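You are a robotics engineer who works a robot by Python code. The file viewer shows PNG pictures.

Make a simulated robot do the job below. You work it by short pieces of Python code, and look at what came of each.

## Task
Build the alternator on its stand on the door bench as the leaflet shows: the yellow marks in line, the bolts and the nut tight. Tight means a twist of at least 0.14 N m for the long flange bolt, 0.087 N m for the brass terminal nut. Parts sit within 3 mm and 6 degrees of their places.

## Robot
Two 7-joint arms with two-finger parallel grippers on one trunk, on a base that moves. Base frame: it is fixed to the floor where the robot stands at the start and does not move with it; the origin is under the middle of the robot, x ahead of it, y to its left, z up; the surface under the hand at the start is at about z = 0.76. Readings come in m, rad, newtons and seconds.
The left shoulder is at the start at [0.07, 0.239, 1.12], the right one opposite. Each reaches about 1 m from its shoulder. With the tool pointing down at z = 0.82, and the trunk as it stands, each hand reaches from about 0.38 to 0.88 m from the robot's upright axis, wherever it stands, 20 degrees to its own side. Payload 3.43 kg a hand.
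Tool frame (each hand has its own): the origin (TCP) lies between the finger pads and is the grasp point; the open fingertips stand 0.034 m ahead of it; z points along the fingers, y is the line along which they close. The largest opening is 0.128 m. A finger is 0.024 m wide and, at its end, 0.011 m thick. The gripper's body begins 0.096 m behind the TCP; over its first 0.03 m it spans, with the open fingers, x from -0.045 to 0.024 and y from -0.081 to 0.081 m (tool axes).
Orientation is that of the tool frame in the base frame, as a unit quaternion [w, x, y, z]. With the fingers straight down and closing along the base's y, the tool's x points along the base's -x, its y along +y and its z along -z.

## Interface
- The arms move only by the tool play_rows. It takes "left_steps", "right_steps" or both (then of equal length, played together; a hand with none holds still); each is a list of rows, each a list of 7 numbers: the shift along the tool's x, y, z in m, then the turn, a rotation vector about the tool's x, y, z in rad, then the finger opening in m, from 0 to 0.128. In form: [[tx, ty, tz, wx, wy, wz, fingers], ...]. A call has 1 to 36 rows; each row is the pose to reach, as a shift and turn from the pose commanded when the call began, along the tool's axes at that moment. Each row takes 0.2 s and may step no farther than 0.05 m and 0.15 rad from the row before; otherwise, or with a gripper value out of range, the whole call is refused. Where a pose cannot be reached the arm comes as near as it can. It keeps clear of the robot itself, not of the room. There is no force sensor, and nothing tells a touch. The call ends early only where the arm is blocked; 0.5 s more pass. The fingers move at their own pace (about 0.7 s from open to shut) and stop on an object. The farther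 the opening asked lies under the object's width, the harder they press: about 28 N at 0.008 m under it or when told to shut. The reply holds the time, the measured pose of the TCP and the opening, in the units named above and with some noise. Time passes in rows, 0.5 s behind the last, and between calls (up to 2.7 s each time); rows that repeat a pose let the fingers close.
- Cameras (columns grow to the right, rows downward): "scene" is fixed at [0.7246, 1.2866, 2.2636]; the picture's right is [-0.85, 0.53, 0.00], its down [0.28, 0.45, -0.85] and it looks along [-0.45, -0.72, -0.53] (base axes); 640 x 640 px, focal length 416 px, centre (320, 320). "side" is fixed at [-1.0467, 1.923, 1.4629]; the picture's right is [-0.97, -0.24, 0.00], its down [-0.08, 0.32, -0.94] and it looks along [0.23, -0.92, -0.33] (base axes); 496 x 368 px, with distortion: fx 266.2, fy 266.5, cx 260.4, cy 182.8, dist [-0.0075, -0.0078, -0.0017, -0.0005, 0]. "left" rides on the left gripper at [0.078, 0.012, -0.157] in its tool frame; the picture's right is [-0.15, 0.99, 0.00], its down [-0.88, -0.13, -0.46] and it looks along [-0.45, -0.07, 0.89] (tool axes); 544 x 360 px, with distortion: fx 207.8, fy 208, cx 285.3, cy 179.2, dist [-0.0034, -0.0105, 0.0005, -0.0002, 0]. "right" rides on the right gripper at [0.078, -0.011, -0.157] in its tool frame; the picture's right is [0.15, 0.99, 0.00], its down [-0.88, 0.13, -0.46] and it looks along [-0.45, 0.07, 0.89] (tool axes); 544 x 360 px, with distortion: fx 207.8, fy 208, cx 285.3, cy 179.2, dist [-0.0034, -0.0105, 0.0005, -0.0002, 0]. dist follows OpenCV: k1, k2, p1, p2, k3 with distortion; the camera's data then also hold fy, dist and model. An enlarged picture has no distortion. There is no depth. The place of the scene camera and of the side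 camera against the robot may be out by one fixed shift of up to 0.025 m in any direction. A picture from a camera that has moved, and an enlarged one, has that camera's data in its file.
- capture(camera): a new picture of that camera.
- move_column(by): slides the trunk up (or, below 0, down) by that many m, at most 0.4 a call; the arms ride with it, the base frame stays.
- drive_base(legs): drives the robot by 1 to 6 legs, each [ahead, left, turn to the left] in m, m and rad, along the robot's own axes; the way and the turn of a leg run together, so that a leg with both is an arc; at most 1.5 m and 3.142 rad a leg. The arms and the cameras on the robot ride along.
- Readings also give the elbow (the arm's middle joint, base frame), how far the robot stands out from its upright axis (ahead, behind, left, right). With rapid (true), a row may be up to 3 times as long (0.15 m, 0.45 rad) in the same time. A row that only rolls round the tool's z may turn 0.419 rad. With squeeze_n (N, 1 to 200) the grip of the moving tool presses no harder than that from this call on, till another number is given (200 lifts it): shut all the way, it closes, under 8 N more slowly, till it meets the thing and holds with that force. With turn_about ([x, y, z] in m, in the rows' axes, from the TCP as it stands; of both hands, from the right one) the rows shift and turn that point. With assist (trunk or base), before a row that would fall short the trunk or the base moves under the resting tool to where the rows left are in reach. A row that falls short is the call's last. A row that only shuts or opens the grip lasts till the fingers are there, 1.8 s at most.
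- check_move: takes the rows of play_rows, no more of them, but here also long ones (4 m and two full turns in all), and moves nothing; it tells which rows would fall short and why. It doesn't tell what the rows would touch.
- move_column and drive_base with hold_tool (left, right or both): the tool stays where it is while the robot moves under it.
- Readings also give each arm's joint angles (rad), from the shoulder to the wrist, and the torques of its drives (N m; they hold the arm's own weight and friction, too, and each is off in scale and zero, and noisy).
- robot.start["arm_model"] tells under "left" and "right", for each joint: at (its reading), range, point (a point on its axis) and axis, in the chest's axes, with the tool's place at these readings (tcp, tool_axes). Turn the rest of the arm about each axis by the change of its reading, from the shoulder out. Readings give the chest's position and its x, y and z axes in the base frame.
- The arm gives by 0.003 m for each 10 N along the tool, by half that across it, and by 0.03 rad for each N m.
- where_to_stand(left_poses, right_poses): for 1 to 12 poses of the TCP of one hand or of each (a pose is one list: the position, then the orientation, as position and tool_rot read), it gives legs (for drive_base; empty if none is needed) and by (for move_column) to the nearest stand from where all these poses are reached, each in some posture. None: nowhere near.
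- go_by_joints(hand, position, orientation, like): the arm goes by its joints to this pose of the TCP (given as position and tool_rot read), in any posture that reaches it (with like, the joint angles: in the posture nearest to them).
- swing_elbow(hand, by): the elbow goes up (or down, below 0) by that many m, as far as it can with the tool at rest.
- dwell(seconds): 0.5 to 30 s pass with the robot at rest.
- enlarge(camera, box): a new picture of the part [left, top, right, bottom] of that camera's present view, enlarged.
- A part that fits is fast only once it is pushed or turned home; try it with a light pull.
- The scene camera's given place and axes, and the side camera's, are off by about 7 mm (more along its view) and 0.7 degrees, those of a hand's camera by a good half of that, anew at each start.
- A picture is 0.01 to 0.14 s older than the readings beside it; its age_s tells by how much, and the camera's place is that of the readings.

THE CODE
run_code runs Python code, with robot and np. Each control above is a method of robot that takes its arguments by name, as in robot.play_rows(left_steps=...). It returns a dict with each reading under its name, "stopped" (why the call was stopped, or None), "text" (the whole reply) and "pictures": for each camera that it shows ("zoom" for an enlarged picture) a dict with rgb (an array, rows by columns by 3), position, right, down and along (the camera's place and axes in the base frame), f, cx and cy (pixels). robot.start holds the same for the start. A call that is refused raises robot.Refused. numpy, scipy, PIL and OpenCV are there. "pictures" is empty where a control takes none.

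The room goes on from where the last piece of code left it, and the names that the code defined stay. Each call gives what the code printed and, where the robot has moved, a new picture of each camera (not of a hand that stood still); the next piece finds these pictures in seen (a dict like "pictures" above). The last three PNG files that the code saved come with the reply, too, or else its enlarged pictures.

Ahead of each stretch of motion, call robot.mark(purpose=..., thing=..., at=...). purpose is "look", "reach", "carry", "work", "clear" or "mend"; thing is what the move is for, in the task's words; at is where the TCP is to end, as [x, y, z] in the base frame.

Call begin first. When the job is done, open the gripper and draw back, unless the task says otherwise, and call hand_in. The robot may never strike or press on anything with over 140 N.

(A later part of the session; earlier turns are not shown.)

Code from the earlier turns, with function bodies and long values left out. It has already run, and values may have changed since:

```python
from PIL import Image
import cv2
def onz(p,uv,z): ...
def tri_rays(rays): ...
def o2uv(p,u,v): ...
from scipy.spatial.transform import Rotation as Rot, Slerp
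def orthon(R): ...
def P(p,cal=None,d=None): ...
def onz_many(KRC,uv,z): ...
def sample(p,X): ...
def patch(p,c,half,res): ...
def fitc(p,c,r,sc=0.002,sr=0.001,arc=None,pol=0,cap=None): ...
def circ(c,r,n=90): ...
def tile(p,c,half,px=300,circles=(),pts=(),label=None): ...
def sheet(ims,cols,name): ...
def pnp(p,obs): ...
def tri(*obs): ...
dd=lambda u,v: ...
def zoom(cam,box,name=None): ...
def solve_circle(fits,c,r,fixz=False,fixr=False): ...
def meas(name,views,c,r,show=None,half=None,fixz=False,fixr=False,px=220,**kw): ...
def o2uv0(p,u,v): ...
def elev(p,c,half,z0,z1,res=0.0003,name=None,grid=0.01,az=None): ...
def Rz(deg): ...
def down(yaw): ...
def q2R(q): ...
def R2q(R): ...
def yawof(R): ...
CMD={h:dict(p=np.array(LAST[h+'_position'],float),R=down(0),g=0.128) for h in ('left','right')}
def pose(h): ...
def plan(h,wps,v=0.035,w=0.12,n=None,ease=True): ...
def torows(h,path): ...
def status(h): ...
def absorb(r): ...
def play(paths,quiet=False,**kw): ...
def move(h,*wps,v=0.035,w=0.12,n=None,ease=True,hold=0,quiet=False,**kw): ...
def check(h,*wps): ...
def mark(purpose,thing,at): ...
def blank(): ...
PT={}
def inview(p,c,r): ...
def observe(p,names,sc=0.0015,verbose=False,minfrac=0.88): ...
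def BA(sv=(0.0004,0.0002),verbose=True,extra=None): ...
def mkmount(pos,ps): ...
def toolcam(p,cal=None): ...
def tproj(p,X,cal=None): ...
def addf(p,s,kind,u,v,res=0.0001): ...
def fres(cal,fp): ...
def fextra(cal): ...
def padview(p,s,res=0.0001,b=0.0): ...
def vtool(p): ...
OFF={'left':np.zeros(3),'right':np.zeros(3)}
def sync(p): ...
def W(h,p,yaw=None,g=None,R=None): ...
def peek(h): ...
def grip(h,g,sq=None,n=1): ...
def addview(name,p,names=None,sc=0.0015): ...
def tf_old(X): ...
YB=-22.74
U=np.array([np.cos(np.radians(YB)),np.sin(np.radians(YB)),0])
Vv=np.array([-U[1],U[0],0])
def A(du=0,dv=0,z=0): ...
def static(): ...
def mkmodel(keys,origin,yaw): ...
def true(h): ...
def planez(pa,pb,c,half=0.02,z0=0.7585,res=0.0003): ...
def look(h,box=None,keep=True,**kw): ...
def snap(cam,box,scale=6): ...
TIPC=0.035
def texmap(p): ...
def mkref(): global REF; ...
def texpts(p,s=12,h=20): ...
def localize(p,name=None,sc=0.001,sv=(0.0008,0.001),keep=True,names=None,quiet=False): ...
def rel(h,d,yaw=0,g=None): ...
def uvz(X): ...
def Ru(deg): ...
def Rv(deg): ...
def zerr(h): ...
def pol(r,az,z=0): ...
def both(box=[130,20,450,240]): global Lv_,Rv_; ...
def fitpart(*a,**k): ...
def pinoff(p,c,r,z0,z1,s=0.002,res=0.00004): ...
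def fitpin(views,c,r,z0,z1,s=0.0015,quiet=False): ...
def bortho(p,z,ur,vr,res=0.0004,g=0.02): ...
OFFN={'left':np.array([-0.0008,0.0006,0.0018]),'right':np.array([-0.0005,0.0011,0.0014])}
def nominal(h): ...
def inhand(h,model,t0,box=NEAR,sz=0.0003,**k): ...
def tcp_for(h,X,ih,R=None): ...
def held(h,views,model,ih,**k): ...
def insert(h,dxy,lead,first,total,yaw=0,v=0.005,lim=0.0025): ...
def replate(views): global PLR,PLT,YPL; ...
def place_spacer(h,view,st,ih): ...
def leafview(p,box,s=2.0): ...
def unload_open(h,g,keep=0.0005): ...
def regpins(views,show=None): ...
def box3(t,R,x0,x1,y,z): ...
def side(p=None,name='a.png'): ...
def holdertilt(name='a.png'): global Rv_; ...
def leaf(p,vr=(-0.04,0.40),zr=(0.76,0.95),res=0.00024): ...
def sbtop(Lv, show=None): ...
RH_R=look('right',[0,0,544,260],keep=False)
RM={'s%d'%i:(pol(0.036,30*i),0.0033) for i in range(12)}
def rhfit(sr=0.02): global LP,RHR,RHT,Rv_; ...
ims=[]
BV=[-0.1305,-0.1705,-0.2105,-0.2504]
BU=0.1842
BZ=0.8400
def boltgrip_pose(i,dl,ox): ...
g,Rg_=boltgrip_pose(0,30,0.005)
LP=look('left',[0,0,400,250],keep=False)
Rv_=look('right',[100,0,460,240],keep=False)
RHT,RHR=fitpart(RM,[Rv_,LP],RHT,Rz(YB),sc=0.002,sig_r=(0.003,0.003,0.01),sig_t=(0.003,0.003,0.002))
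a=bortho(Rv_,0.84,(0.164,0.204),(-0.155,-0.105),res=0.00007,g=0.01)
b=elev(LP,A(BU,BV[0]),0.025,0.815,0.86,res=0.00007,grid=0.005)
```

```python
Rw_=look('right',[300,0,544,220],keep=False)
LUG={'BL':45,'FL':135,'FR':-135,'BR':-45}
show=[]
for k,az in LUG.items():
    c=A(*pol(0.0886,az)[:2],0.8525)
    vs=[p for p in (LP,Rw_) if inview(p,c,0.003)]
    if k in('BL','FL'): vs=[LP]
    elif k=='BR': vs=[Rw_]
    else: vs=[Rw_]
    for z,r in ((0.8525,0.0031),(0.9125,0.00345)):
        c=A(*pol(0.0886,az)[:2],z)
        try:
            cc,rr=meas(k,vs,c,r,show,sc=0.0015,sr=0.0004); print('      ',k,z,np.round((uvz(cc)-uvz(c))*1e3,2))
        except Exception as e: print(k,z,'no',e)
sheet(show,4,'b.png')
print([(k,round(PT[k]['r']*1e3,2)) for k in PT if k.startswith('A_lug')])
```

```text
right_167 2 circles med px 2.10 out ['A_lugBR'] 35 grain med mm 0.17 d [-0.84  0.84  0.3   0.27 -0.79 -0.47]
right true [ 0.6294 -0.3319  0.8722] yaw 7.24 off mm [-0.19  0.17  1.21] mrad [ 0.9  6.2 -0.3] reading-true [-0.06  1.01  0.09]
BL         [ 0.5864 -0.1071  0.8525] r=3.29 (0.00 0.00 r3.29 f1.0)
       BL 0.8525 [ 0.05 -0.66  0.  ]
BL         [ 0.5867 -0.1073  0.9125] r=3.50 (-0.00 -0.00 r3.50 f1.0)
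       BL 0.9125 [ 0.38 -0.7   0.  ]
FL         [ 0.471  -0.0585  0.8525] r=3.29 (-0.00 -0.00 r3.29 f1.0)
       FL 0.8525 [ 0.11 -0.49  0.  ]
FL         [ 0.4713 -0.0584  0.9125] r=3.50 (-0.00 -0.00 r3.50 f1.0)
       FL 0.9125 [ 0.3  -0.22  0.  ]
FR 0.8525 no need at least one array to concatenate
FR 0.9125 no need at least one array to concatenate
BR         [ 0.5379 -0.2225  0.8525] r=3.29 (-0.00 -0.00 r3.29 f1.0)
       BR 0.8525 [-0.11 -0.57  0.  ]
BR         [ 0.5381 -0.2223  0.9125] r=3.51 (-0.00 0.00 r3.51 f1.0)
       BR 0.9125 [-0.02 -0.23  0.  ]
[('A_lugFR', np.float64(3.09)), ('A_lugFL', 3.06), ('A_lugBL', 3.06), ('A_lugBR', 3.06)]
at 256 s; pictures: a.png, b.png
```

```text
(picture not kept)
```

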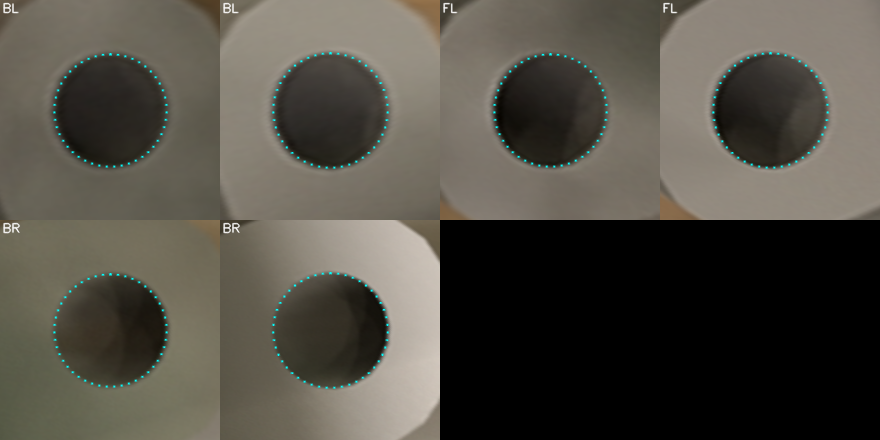

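```python
for k in LUG: PT['A_lug'+k]['c']=A(*(pol(0.0886,LUG[k])[:2]+[0,-0.00055]),0.8525)
RHT=A(0.00005,-0.00015,0.9446); RHR=Rz(-22.83)
mark('reach','long flange bolt',g)
d=g-true('right'); d[2]-=0.0004
play({'right':[rel('right',d,g=0.016)]},quiet=True)
grip('right',0.0,sq=20)
Rv_=look('right',[200,60,400,220],keep=False); print('to go mm',np.round((g-true('right'))*1e3,2))
a=bortho(Rv_,0.84,(0.164,0.204),(-0.155,-0.105),res=0.00007,g=0.01)
Image.fromarray(a).save('a.png')
```

```text
right opening 0.0093 t 258.1
right_168 1 circles med px 0.64 out [] 24 grain med mm 0.22 d [-0.35  0.28  0.9  -0.34 -0.14 -0.5 ]
right true [ 0.6286 -0.3304  0.8697] yaw 7.29 off mm [-0.68  0.72  0.89] mrad [-1.4  4.9  0.5] reading-true [-0.35  1.12 -0.58]
to go mm [ 0.49 -0.55  0.72]
at 258 s; pictures: scene, right, side, a.png
```

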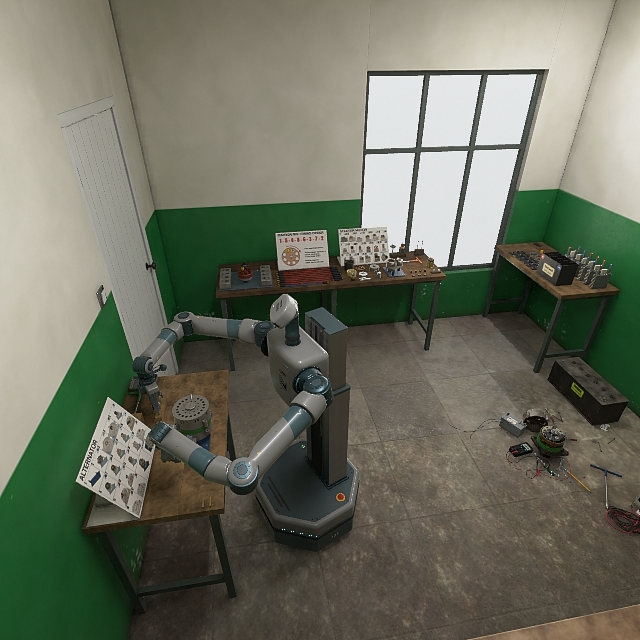

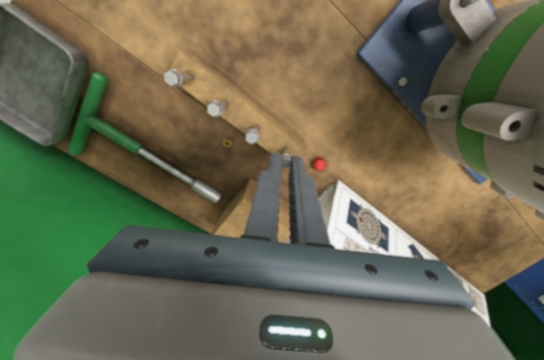

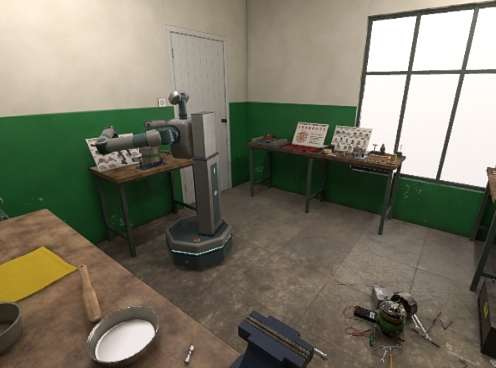

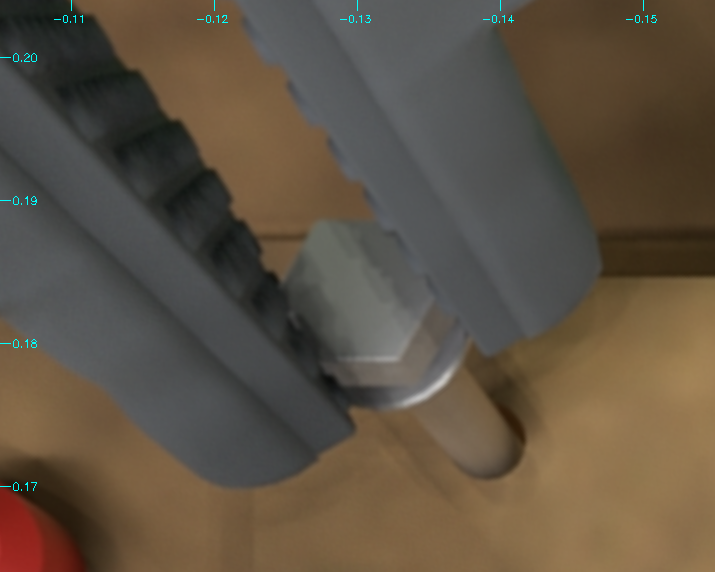

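```python
def lugpos(k,z=0.9126): return np.r_[(RHT+RHR@pol(0.0886,LUG[k]))[:2],z]
nominal('right')
Rp=down(YB+45); tg=lugpos('BL',1.031)-Rp[:,0]*0.0046
mark('carry','long flange bolt',tg)
move('right',rel('right',[0.0002,-0.0002,0.02]),rel('right',[0.0002,-0.0002,0.06]),W('right',A(0.165,-0.07,1.02),YB+35),W('right',A(0.118,0.04,1.042),YB+43),W('right',tg,YB+45),v=0.03)
LP=look('left',[0,0,400,250],keep=False)
Rv_=look('right',[100,0,460,240],keep=False)
print(uvz(true('right')))
c=lugpos('BL')
a=elev(Rv_,c,0.015,0.90,1.005,res=0.0001,grid=0.005)
b=elev(LP,c,0.015,0.90,1.005,res=0.0001,grid=0.005)
sheet([a,b],2,'a.png')
```

```text
right p [ 0.5896 -0.1044  1.0316] yaw 22.0 err mm [-1.8  1.7  2. ] mrad [ 3.9  0.8 -4.3] g 0.0093 
   q [ 1.78  0.48 -1.46  1.72 -1.36  1.74 -2.26] tau [24.51, 0.84, 8.16, -2.88, -0.01, -0.03, 0.13] elbow [0.4551, -0.4103, 1.2023]
left_169 5 circles med px 0.46 out [] 83 grain med mm 0.20 d [-1.04 -0.83  1.16  0.61 -1.33  0.04]
left true [0.6237 0.0283 0.9   ] yaw -22.66 off mm [-0.53  1.77  1.77] mrad [-1.8  1.9  0.8] reading-true [ 0.12 -0.73  0.43]
right_170 2 circles med px 0.54 out [] 134 grain med mm 0.19 d [-0.23  0.16  0.83 -0.81  0.42 -0.66]
right true [ 0.5917 -0.1054  1.0314] yaw 22.11 off mm [0.27 0.71 1.79] mrad [ 2.5 -0.2 -2.6] reading-true [-2.12  1.02  0.21]
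[0.0669 0.0656 1.0314]
at 261 s; pictures: scene, right, side, a.png
```

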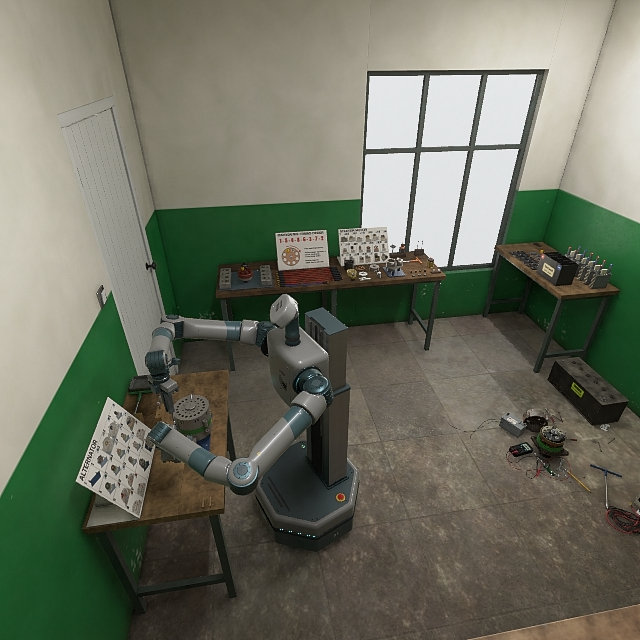

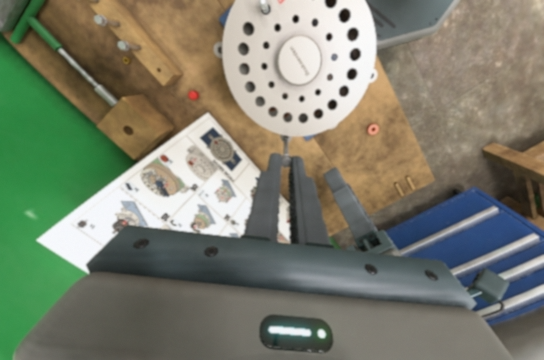

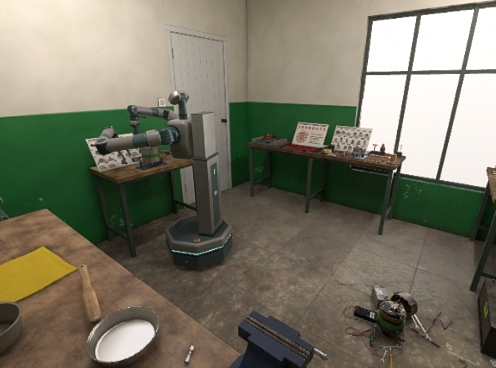

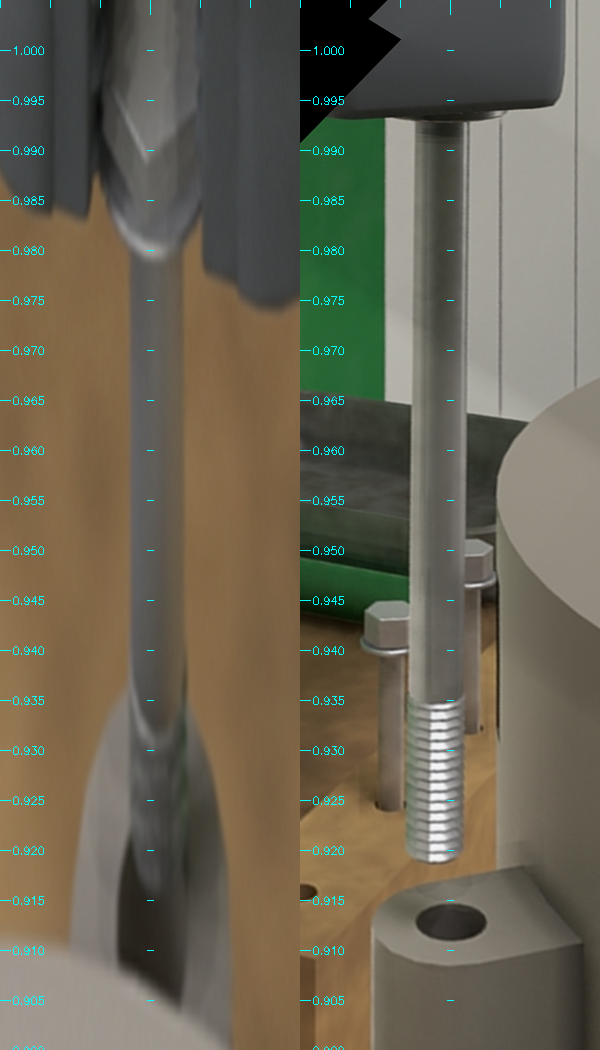

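```python
def boltaxis(views,c,zs,r=0.0027,s=0.003):
    out=[]
    for z0,z1 in zs:
        o=[pinoff(p,c,r,z0,z1,s) for p in views]
        Am=np.array([x[0][:2] for x in o]); b=np.array([x[1] for x in o])
        x=np.linalg.solve(Am.T@Am+1e-4*np.eye(2),Am.T@b); out.append(np.r_[np.array(c[:2])+x,(z0+z1)/2])
        print('  z %.3f'%out[-1][2],'d(u,v) mm',np.round([x@U[:2]*1e3,x@Vv[:2]*1e3],2),[(round(float(a[1])*1e3,2),'r%.2f'%(a[2]*1e3),round(float(a[3]),1)) for a in o])
    return np.array(out)
t,R=fitpart(RM,[Rv_,LP],RHT,RHR,sc=0.001,sig_r=(0.001,0.001,0.005),sig_t=(0.001,0.001,0.0003))
cc,rr=meas('BL',[LP],lugpos('BL'),0.00345,None,sc=0.0015,sr=0.0004); print(np.round((uvz(cc)-uvz(lugpos('BL')))*1e3,2))
ax=boltaxis([Rv_,LP],lugpos('BL'),[(0.938,0.952),(0.952,0.966),(0.966,0.978)])
tt,Rt=vtool(Rv_); print('tool axis (u,v) mrad',-Rt[:,2]@U*1e3,-Rt[:,2]@Vv*1e3, 'in hand',np.round(Rt.T@(ax[-1]-tt)*1e3,2))
Image.fromarray(np.hstack([elev(Rv_,c,0.012,0.90,0.94,res=0.00005,grid=0.005),elev(LP,c,0.012,0.90,0.94,res=0.00005,grid=0.005)])).save('a.png')
```

```text
part t [ 0.5047 -0.1403  0.9447] rel axis (u,v) mm [ 0.15 -0.19] yaw -22.80 tilt(z axis xy) mrad [-0.9 -0.1] sd [0.02 0.03 0.03 0.77 0.66 0.61]
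     {'l': (9, 0.7), 'r': (12, 0.7)}
BL         [ 0.5866 -0.1072  0.9126] r=3.49 (0.00 0.00 r3.49 f1.0)
[ 0.13 -0.46  0.  ]
  z 0.945 d(u,v) mm [1.24 0.51] [(0.7, 'r2.64', 7.1), (-1.34, 'r2.76', 8.4)]
  z 0.959 d(u,v) mm [1.16 0.4 ] [(0.7, 'r2.68', 10.6), (-1.22, 'r2.80', 32.3)]
  z 0.972 d(u,v) mm [0.98 0.26] [(0.64, 'r2.70', 11.6), (-1.0, 'r2.74', 14.0)]
tool axis (u,v) mrad 0.7875611104504863 -2.336876160625836 in hand [ 4.35  0.   59.38]
at 261 s; pictures: a.png
```

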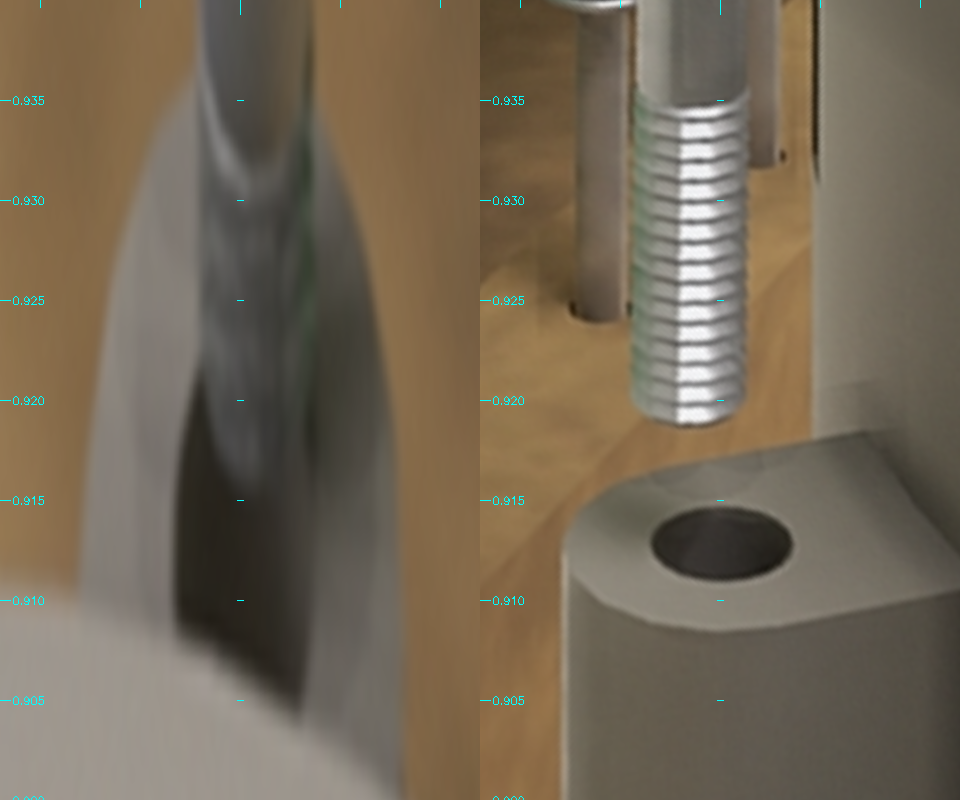

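```python
def aligned(h,tip,axis,target,yaw=0):
    """command pose that stands the held thing upright with its tip at target"""
    a=np.array(axis,float)/np.linalg.norm(axis); Rc=Rz(yaw)@Rot.from_rotvec(np.cross(a,[0,0,1.])).as_matrix()
    p=np.array(target)+Rc@(true(h)-tip); return p-OFF[h],Rc@CMD[h]['R']
tip=lugpos('BL',0.920)+0.00147*U+0.00072*Vv; axis=np.array([0,0,1.])-0.009*U-0.008*Vv
hole=lugpos('BL',0.920)+0.00007*U-0.00026*Vv
p1,R1_=aligned('right',tip,axis,hole); Z=np.array([0,0,1.])
mark('carry','long flange bolt',p1+OFF['right']-0.075*Z)
z0=OFF['right'][2]
move('right',(p1-0.003*Z,R1_,None),(p1-0.014*Z,R1_,None),v=0.004,quiet=True); e=zerr('right')-z0; print('lag',e)
if e<0.0025:
    move('right',(p1-0.061*Z,R1_,None),v=0.01,quiet=True); print('lag',zerr('right')-z0)
LP=look('left',[0,0,400,250],keep=False)
Rv_=look('right',[100,0,460,240],keep=False)
print(uvz(true('right')))
c=lugpos('BL')
a=elev(Rv_,c,0.02,0.84,0.96,res=0.00012,grid=0.005)
b=elev(LP,c,0.02,0.84,0.96,res=0.00012,grid=0.005)
d=elev(LP,c,0.012,0.84,0.885,res=0.000045,grid=0.005)
sheet([a,b,d],3,'a.png')
```

```text
lag -0.000735174304575148
lag -0.00033517430457519204
left_171 5 circles med px 0.49 out [] 98 grain med mm 0.21 d [-1.1  -1.03  1.08  0.49 -1.2   0.1 ]
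left true [0.6236 0.0282 0.8999] yaw -22.66 off mm [-0.56  1.64  1.71] mrad [-1.5  1.9  0.8] reading-true [ 0.15 -0.7   0.39]
right_172 0 circles med px 0.00 out [] 103 grain med mm 0.22 d [-0.16  0.    1.46 -0.82 -0.03 -0.34]
right true [ 0.5898 -0.1051  0.9703] yaw 22.07 off mm [-1.24  0.99  1.77] mrad [ 2.7  3.9 -3.3] reading-true [ 0.5   0.77 -0.32]
[0.065  0.0652 0.9703]
at 264 s; pictures: scene, right, side, a.png
```

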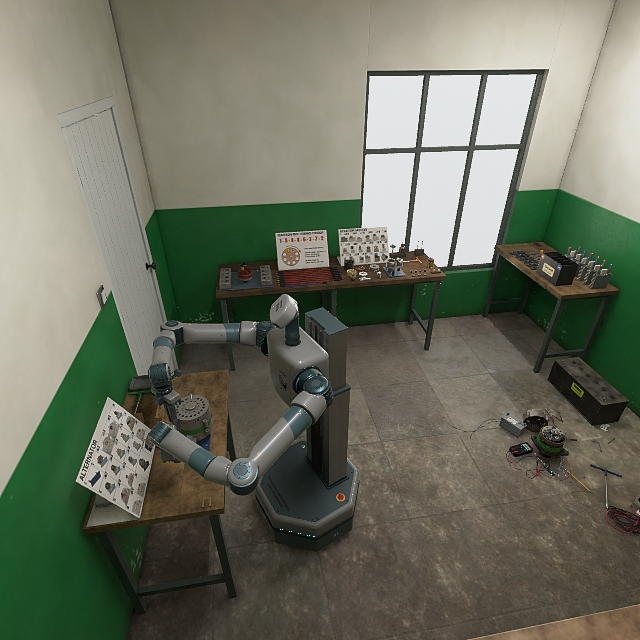

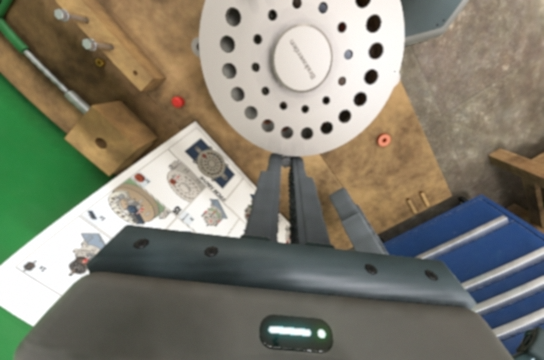

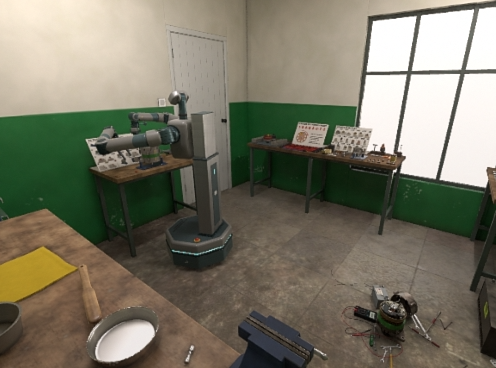

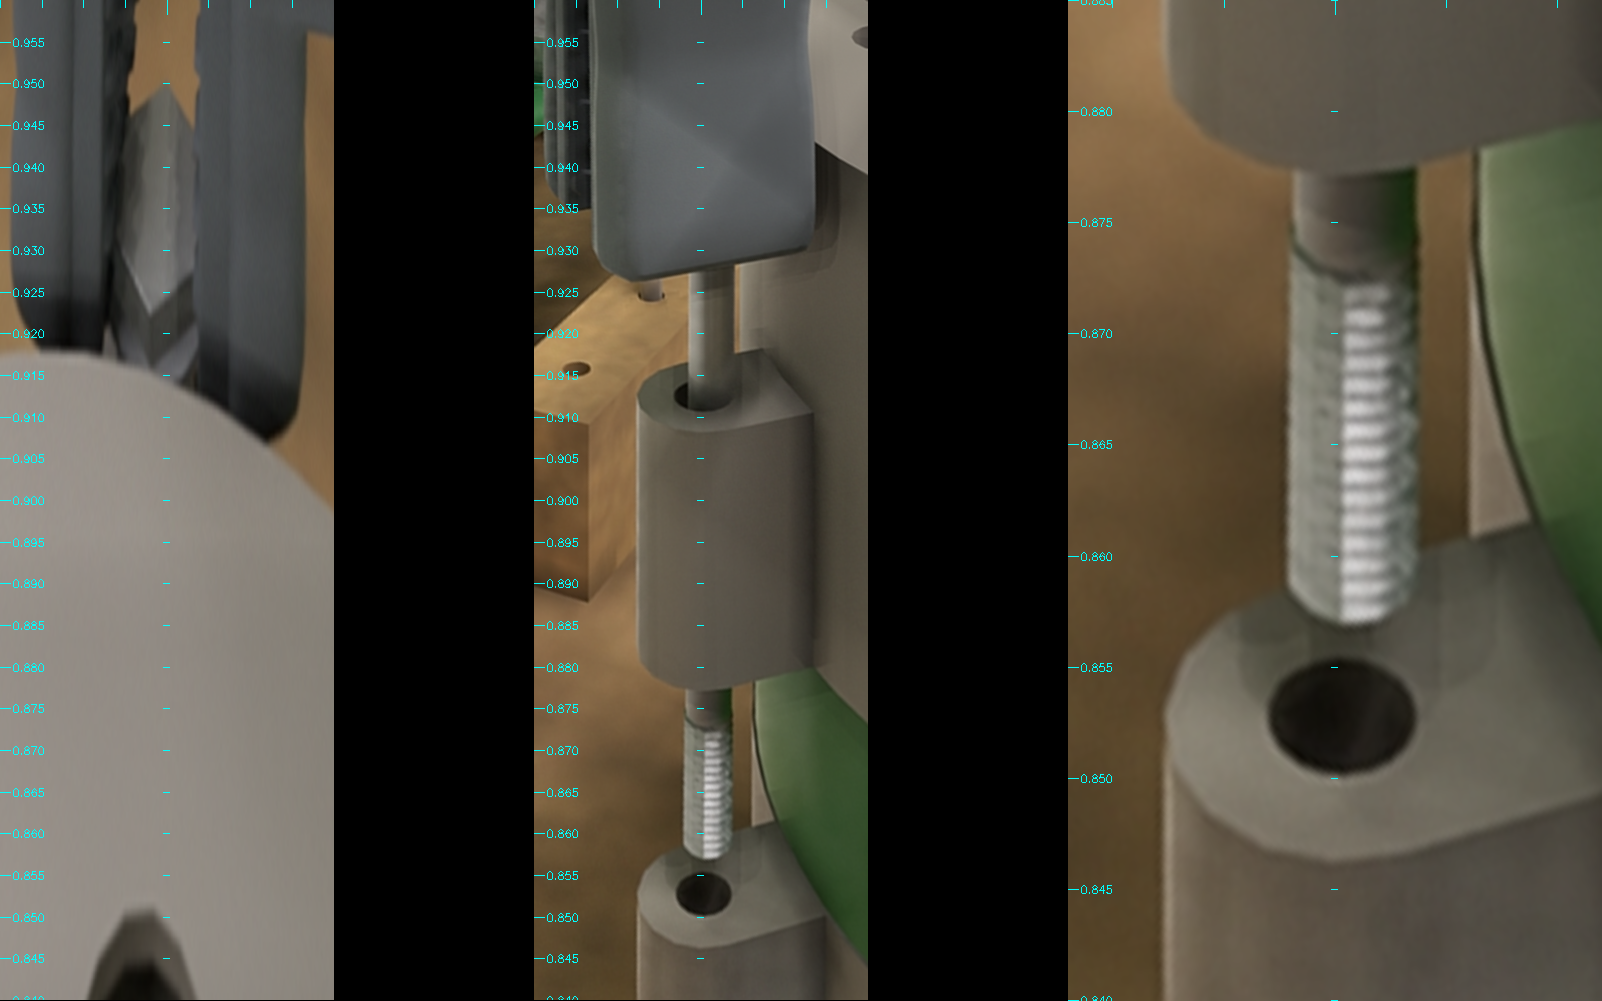

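```python
d=0.0008*U+0.0001*Vv
mark('carry','long flange bolt',true('right')+d-0.012*Z)
z0=OFF['right'][2]
move('right',rel('right',d-0.003*Z),rel('right',d-0.012*Z),v=0.003,quiet=True); print('lag',zerr('right')-z0)
LP=look('left',[0,0,400,250],keep=False)
Rv_=look('right',[100,0,460,240],keep=False)
print(uvz(true('right')))
b=elev(LP,c,0.02,0.84,0.96,res=0.00012,grid=0.005)
d=elev(LP,c,0.012,0.84,0.885,res=0.000045,grid=0.005)
sheet([b,d],2,'a.png')
```

```text
lag -0.00012160218521917177
left_173 3 circles med px 0.40 out [] 86 grain med mm 0.23 d [-0.89 -0.72  0.97  0.65 -1.32  0.03]
left true [0.6237 0.0283 0.8999] yaw -22.67 off mm [-0.51  1.78  1.69] mrad [-1.9  1.9  0.7] reading-true [ 0.1  -0.84  0.41]
right_174 1 circles med px 0.71 out [] 111 grain med mm 0.21 d [-0.31  0.06  1.65 -0.83  0.    0.26]
right true [ 0.5915 -0.1052  0.9581] yaw 22.10 off mm [-0.32  1.09  1.58] mrad [ 2.7  4.8 -2.8] reading-true [-0.5   1.19  0.07]
[0.0666 0.0657 0.9581]
at 265 s; pictures: scene, right, side, a.png
```

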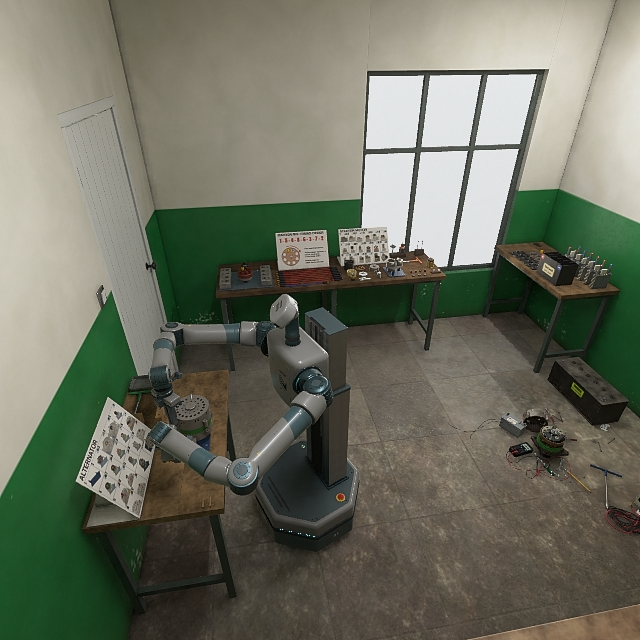

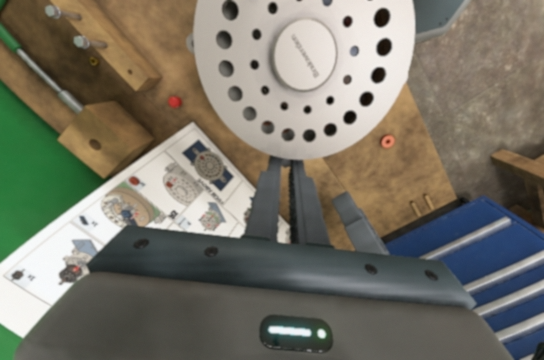

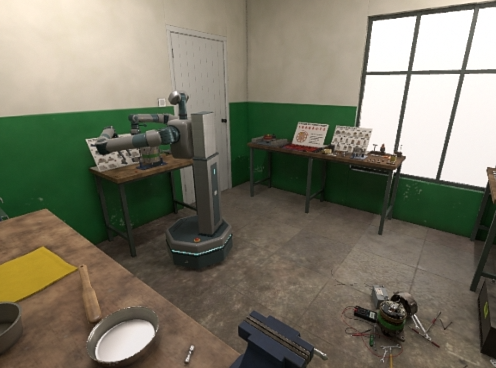

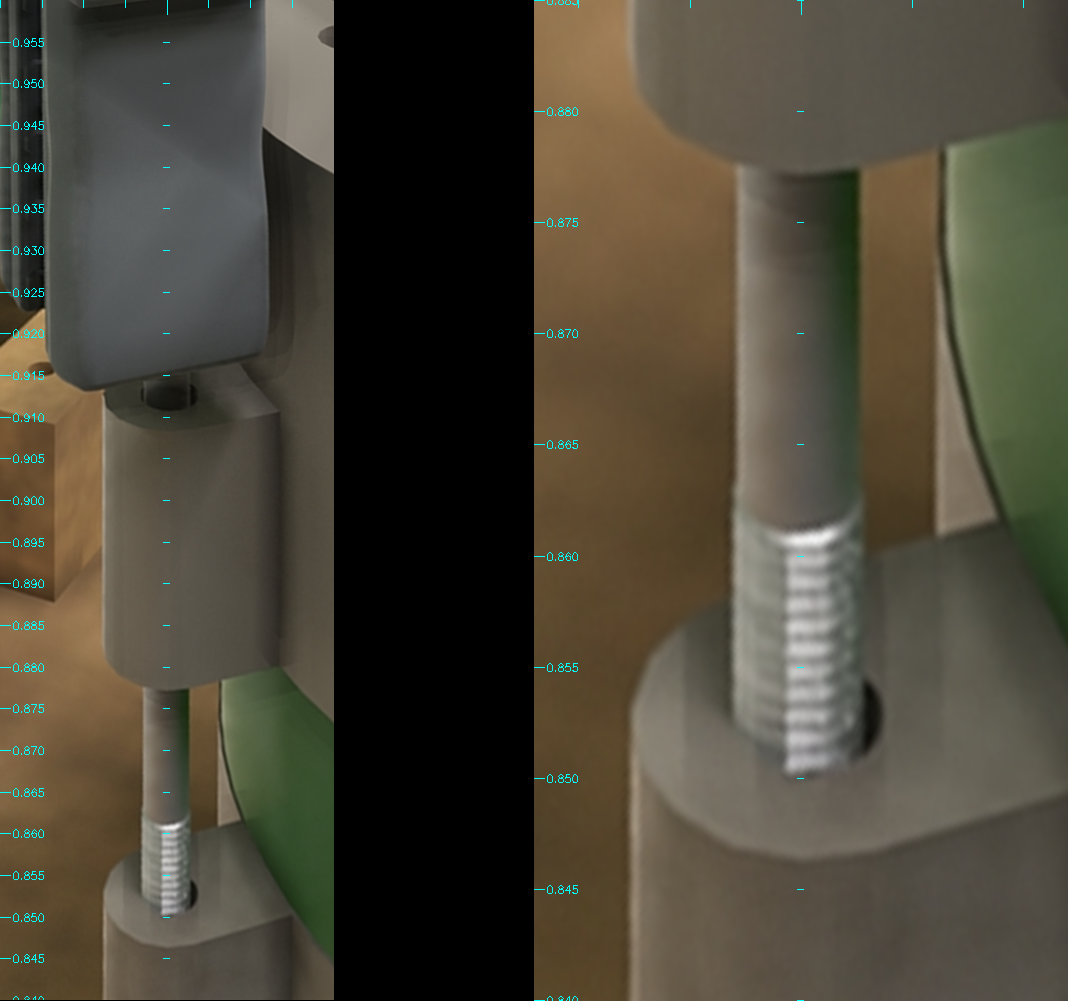

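```python
d=-0.0002*U-0.0001*Vv
mark('carry','long flange bolt',true('right')+d-0.004*Z)
z0=OFF['right'][2]
move('right',rel('right',d-0.004*Z),v=0.002,quiet=True); print('lag',zerr('right')-z0)
LP=look('left',[0,0,400,250],keep=False)
Rv_=look('right',[100,0,460,240],keep=False)
print(uvz(true('right')))
b=elev(LP,c,0.02,0.84,0.96,res=0.00012,grid=0.005)
d=elev(LP,c,0.012,0.84,0.885,res=0.000045,grid=0.005)
sheet([b,d],2,'a.png')
```

```text
lag 0.000172116831575031
left_175 3 circles med px 0.43 out [] 77 grain med mm 0.23 d [-0.93 -1.    1.03  0.51 -1.32  0.04]
left true [0.6235 0.028  0.9001] yaw -22.68 off mm [-0.72  1.44  1.89] mrad [-1.4  1.5  0.7] reading-true [ 0.21 -0.8   0.41]
right_176 0 circles med px 0.00 out [] 113 grain med mm 0.20 d [-0.43 -0.13  0.41  0.56 -0.18 -0.25]
right true [ 0.5909 -0.1057  0.954 ] yaw 22.12 off mm [-0.71  0.63  1.44] mrad [ 2.9  3.9 -2.5] reading-true [-1.49  0.16  0.32]
[0.0662 0.0651 0.954 ]
at 267 s; pictures: scene, right, side, a.png
```

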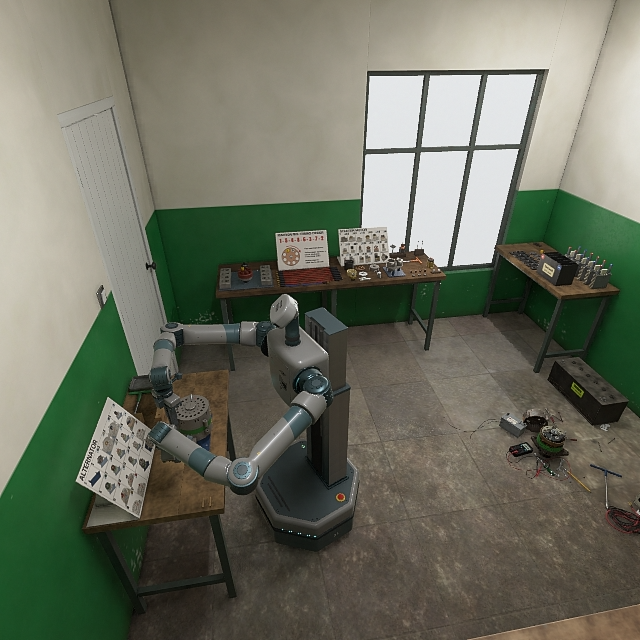

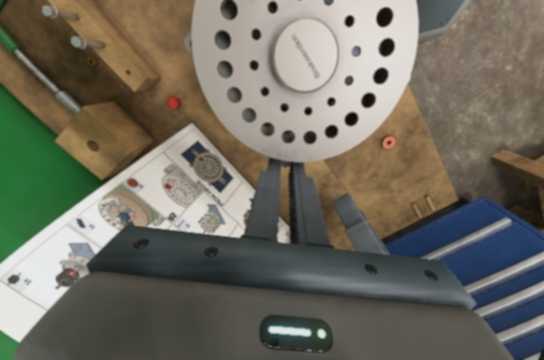

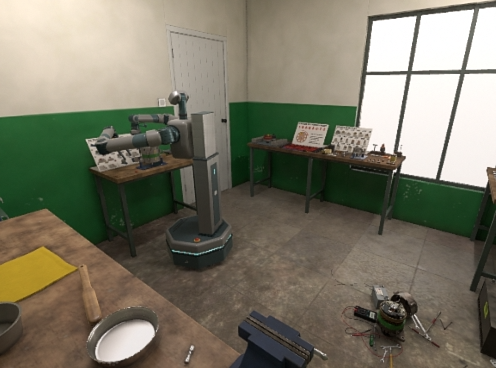

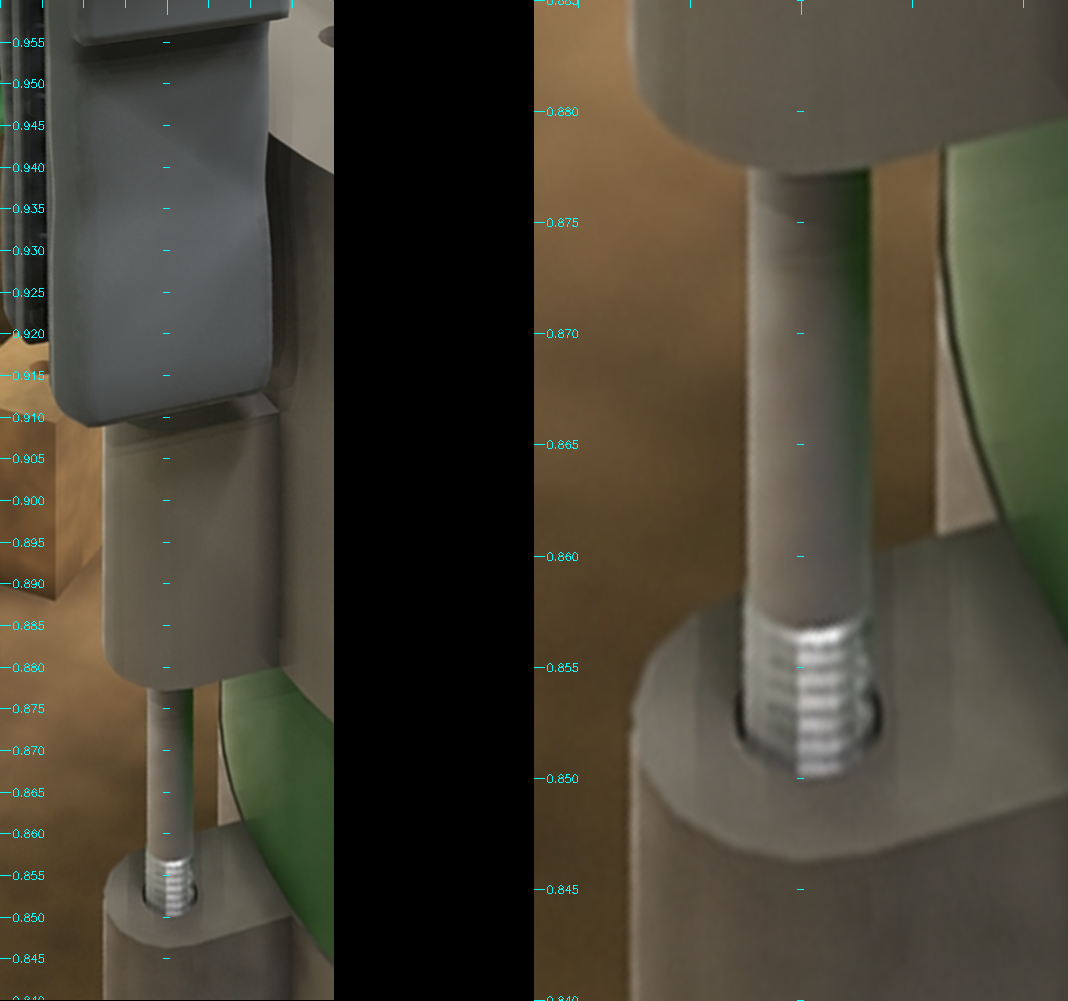

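```python
mark('carry','long flange bolt',true('right')-0.004*Z)
z0=OFF['right'][2]
move('right',rel('right',-0.004*Z),v=0.002,quiet=True); print('lag',zerr('right')-z0)
LP=look('left',[0,0,400,250],keep=False)
Rv_=look('right',[100,0,460,240],keep=False)
print(uvz(true('right')))
b=elev(LP,c,0.02,0.84,0.96,res=0.00012,grid=0.005)
d=elev(LP,c,0.012,0.84,0.885,res=0.000045,grid=0.005)
sheet([b,d],2,'a.png')
```

```text
lag 0.004316506771027018
left_177 1 circles med px 0.38 out [] 78 grain med mm 0.22 d [-0.69 -0.12  1.09  0.82 -1.4   0.01]
left true [0.6233 0.0282 0.9003] yaw -22.70 off mm [-0.92  1.67  2.06] mrad [-2.4  1.3  0.6] reading-true [ 0.11 -0.83  0.44]
right_178 0 circles med px 0.00 out [] 114 grain med mm 0.20 d [-0.46 -0.15  0.4   0.53 -0.15 -0.26]
right true [ 0.5908 -0.1057  0.954 ] yaw 22.11 off mm [-0.79  0.61  5.43] mrad [ 2.9  2.8 -2.6] reading-true [-1.4   0.18  0.33]
[0.0662 0.065  0.954 ]
at 267 s; pictures: scene, side, a.png
```

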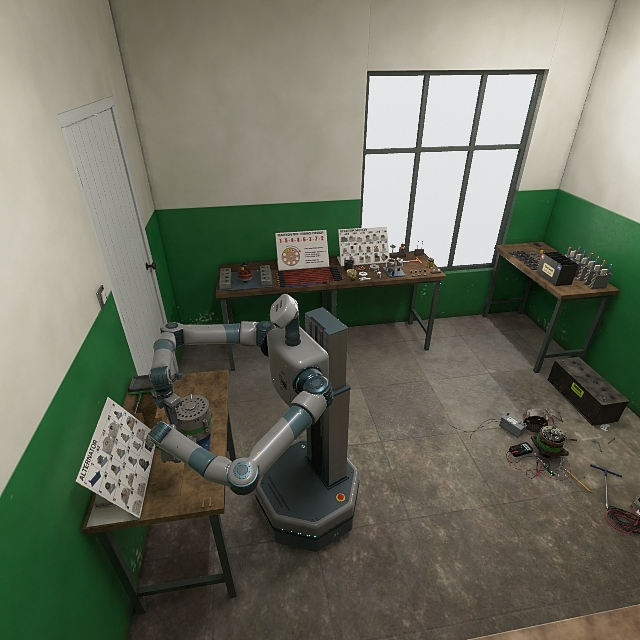

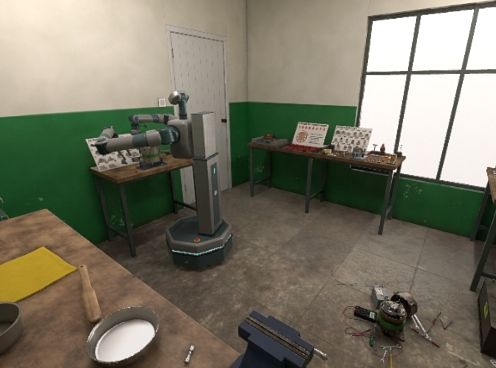

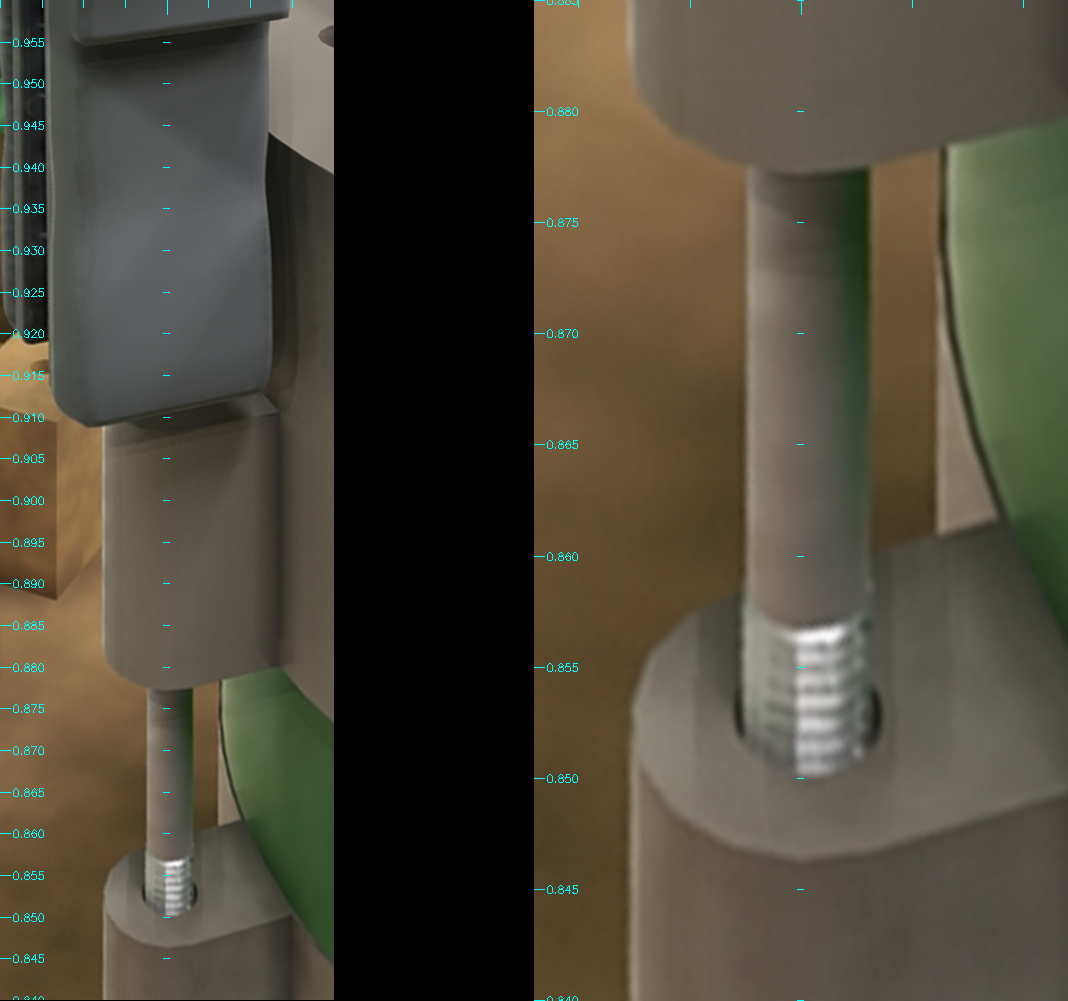

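```python
OFFN['right']=np.array([-0.0006,0.0009,0.0014])
mark('clear','long flange bolt',true('right')+0.05*Z)
unload_open('right',0.022)
g,Rg_=boltgrip_pose(1,-30,-0.005)
mark('reach','long flange bolt',g)
move('right',rel('right',[0.002,0.001,0.04]),W('right',A(0.125,-0.02,1.0),YB+20,0.024),W('right',g+[0,0,0.07]+0.015*Vv,YB-25,0.024),W('right',g+[0,0,0.025],YB-30,0.024),W('right',g+[0,0,0.001],YB-30,0.024),v=0.033)
LP=look('left',[0,0,400,250],keep=False)
Rv_=look('right',[100,0,460,240],keep=False)
print('to go mm',np.round((g-true('right'))*1e3,2))
a=bortho(Rv_,0.84,(0.164,0.204),(BV[1]-0.025,BV[1]+0.025),res=0.00007,g=0.01)
b=elev(LP,lugpos('BL'),0.015,0.90,0.935,res=0.00005,grid=0.005)
sheet([a,b],2,'a.png')
```

```text
right p [ 0.604  -0.3648  0.8708] yaw -52.7 err mm [-2.2  0.6  0.8] mrad [1.8 3.6 0.3] g 0.0236 
   q [ 1.58  0.98 -1.61  1.75 -1.57  1.54 -1.45] tau [20.66, 1.6, 8.11, -1.05, -0.18, -0.08, 0.05] elbow [0.3401, -0.5751, 1.1191]
left_179 4 circles med px 0.68 out [] 105 grain med mm 0.22 d [-0.54 -1.32 -0.12  0.19 -0.34  1.04]
left true [0.6237 0.0274 0.8999] yaw -22.62 off mm [-0.53  0.85  1.69] mrad [-0.7  2.6  1. ] reading-true [-1.68 -0.11  1.11]
right_180 1 circles med px 0.30 out [] 88 grain med mm 0.17 d [-0.22 -0.21 -0.39  2.16 -0.18  0.49]
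right true [ 0.6053 -0.3649  0.8714] yaw -52.77 off mm [-0.9   0.5   1.39] mrad [ 4.   3.2 -0.6] reading-true [-1.3   0.12 -0.59]
to go mm [ 0.3   0.4  -0.99]
at 273 s; pictures: scene, right, side, a.png
```

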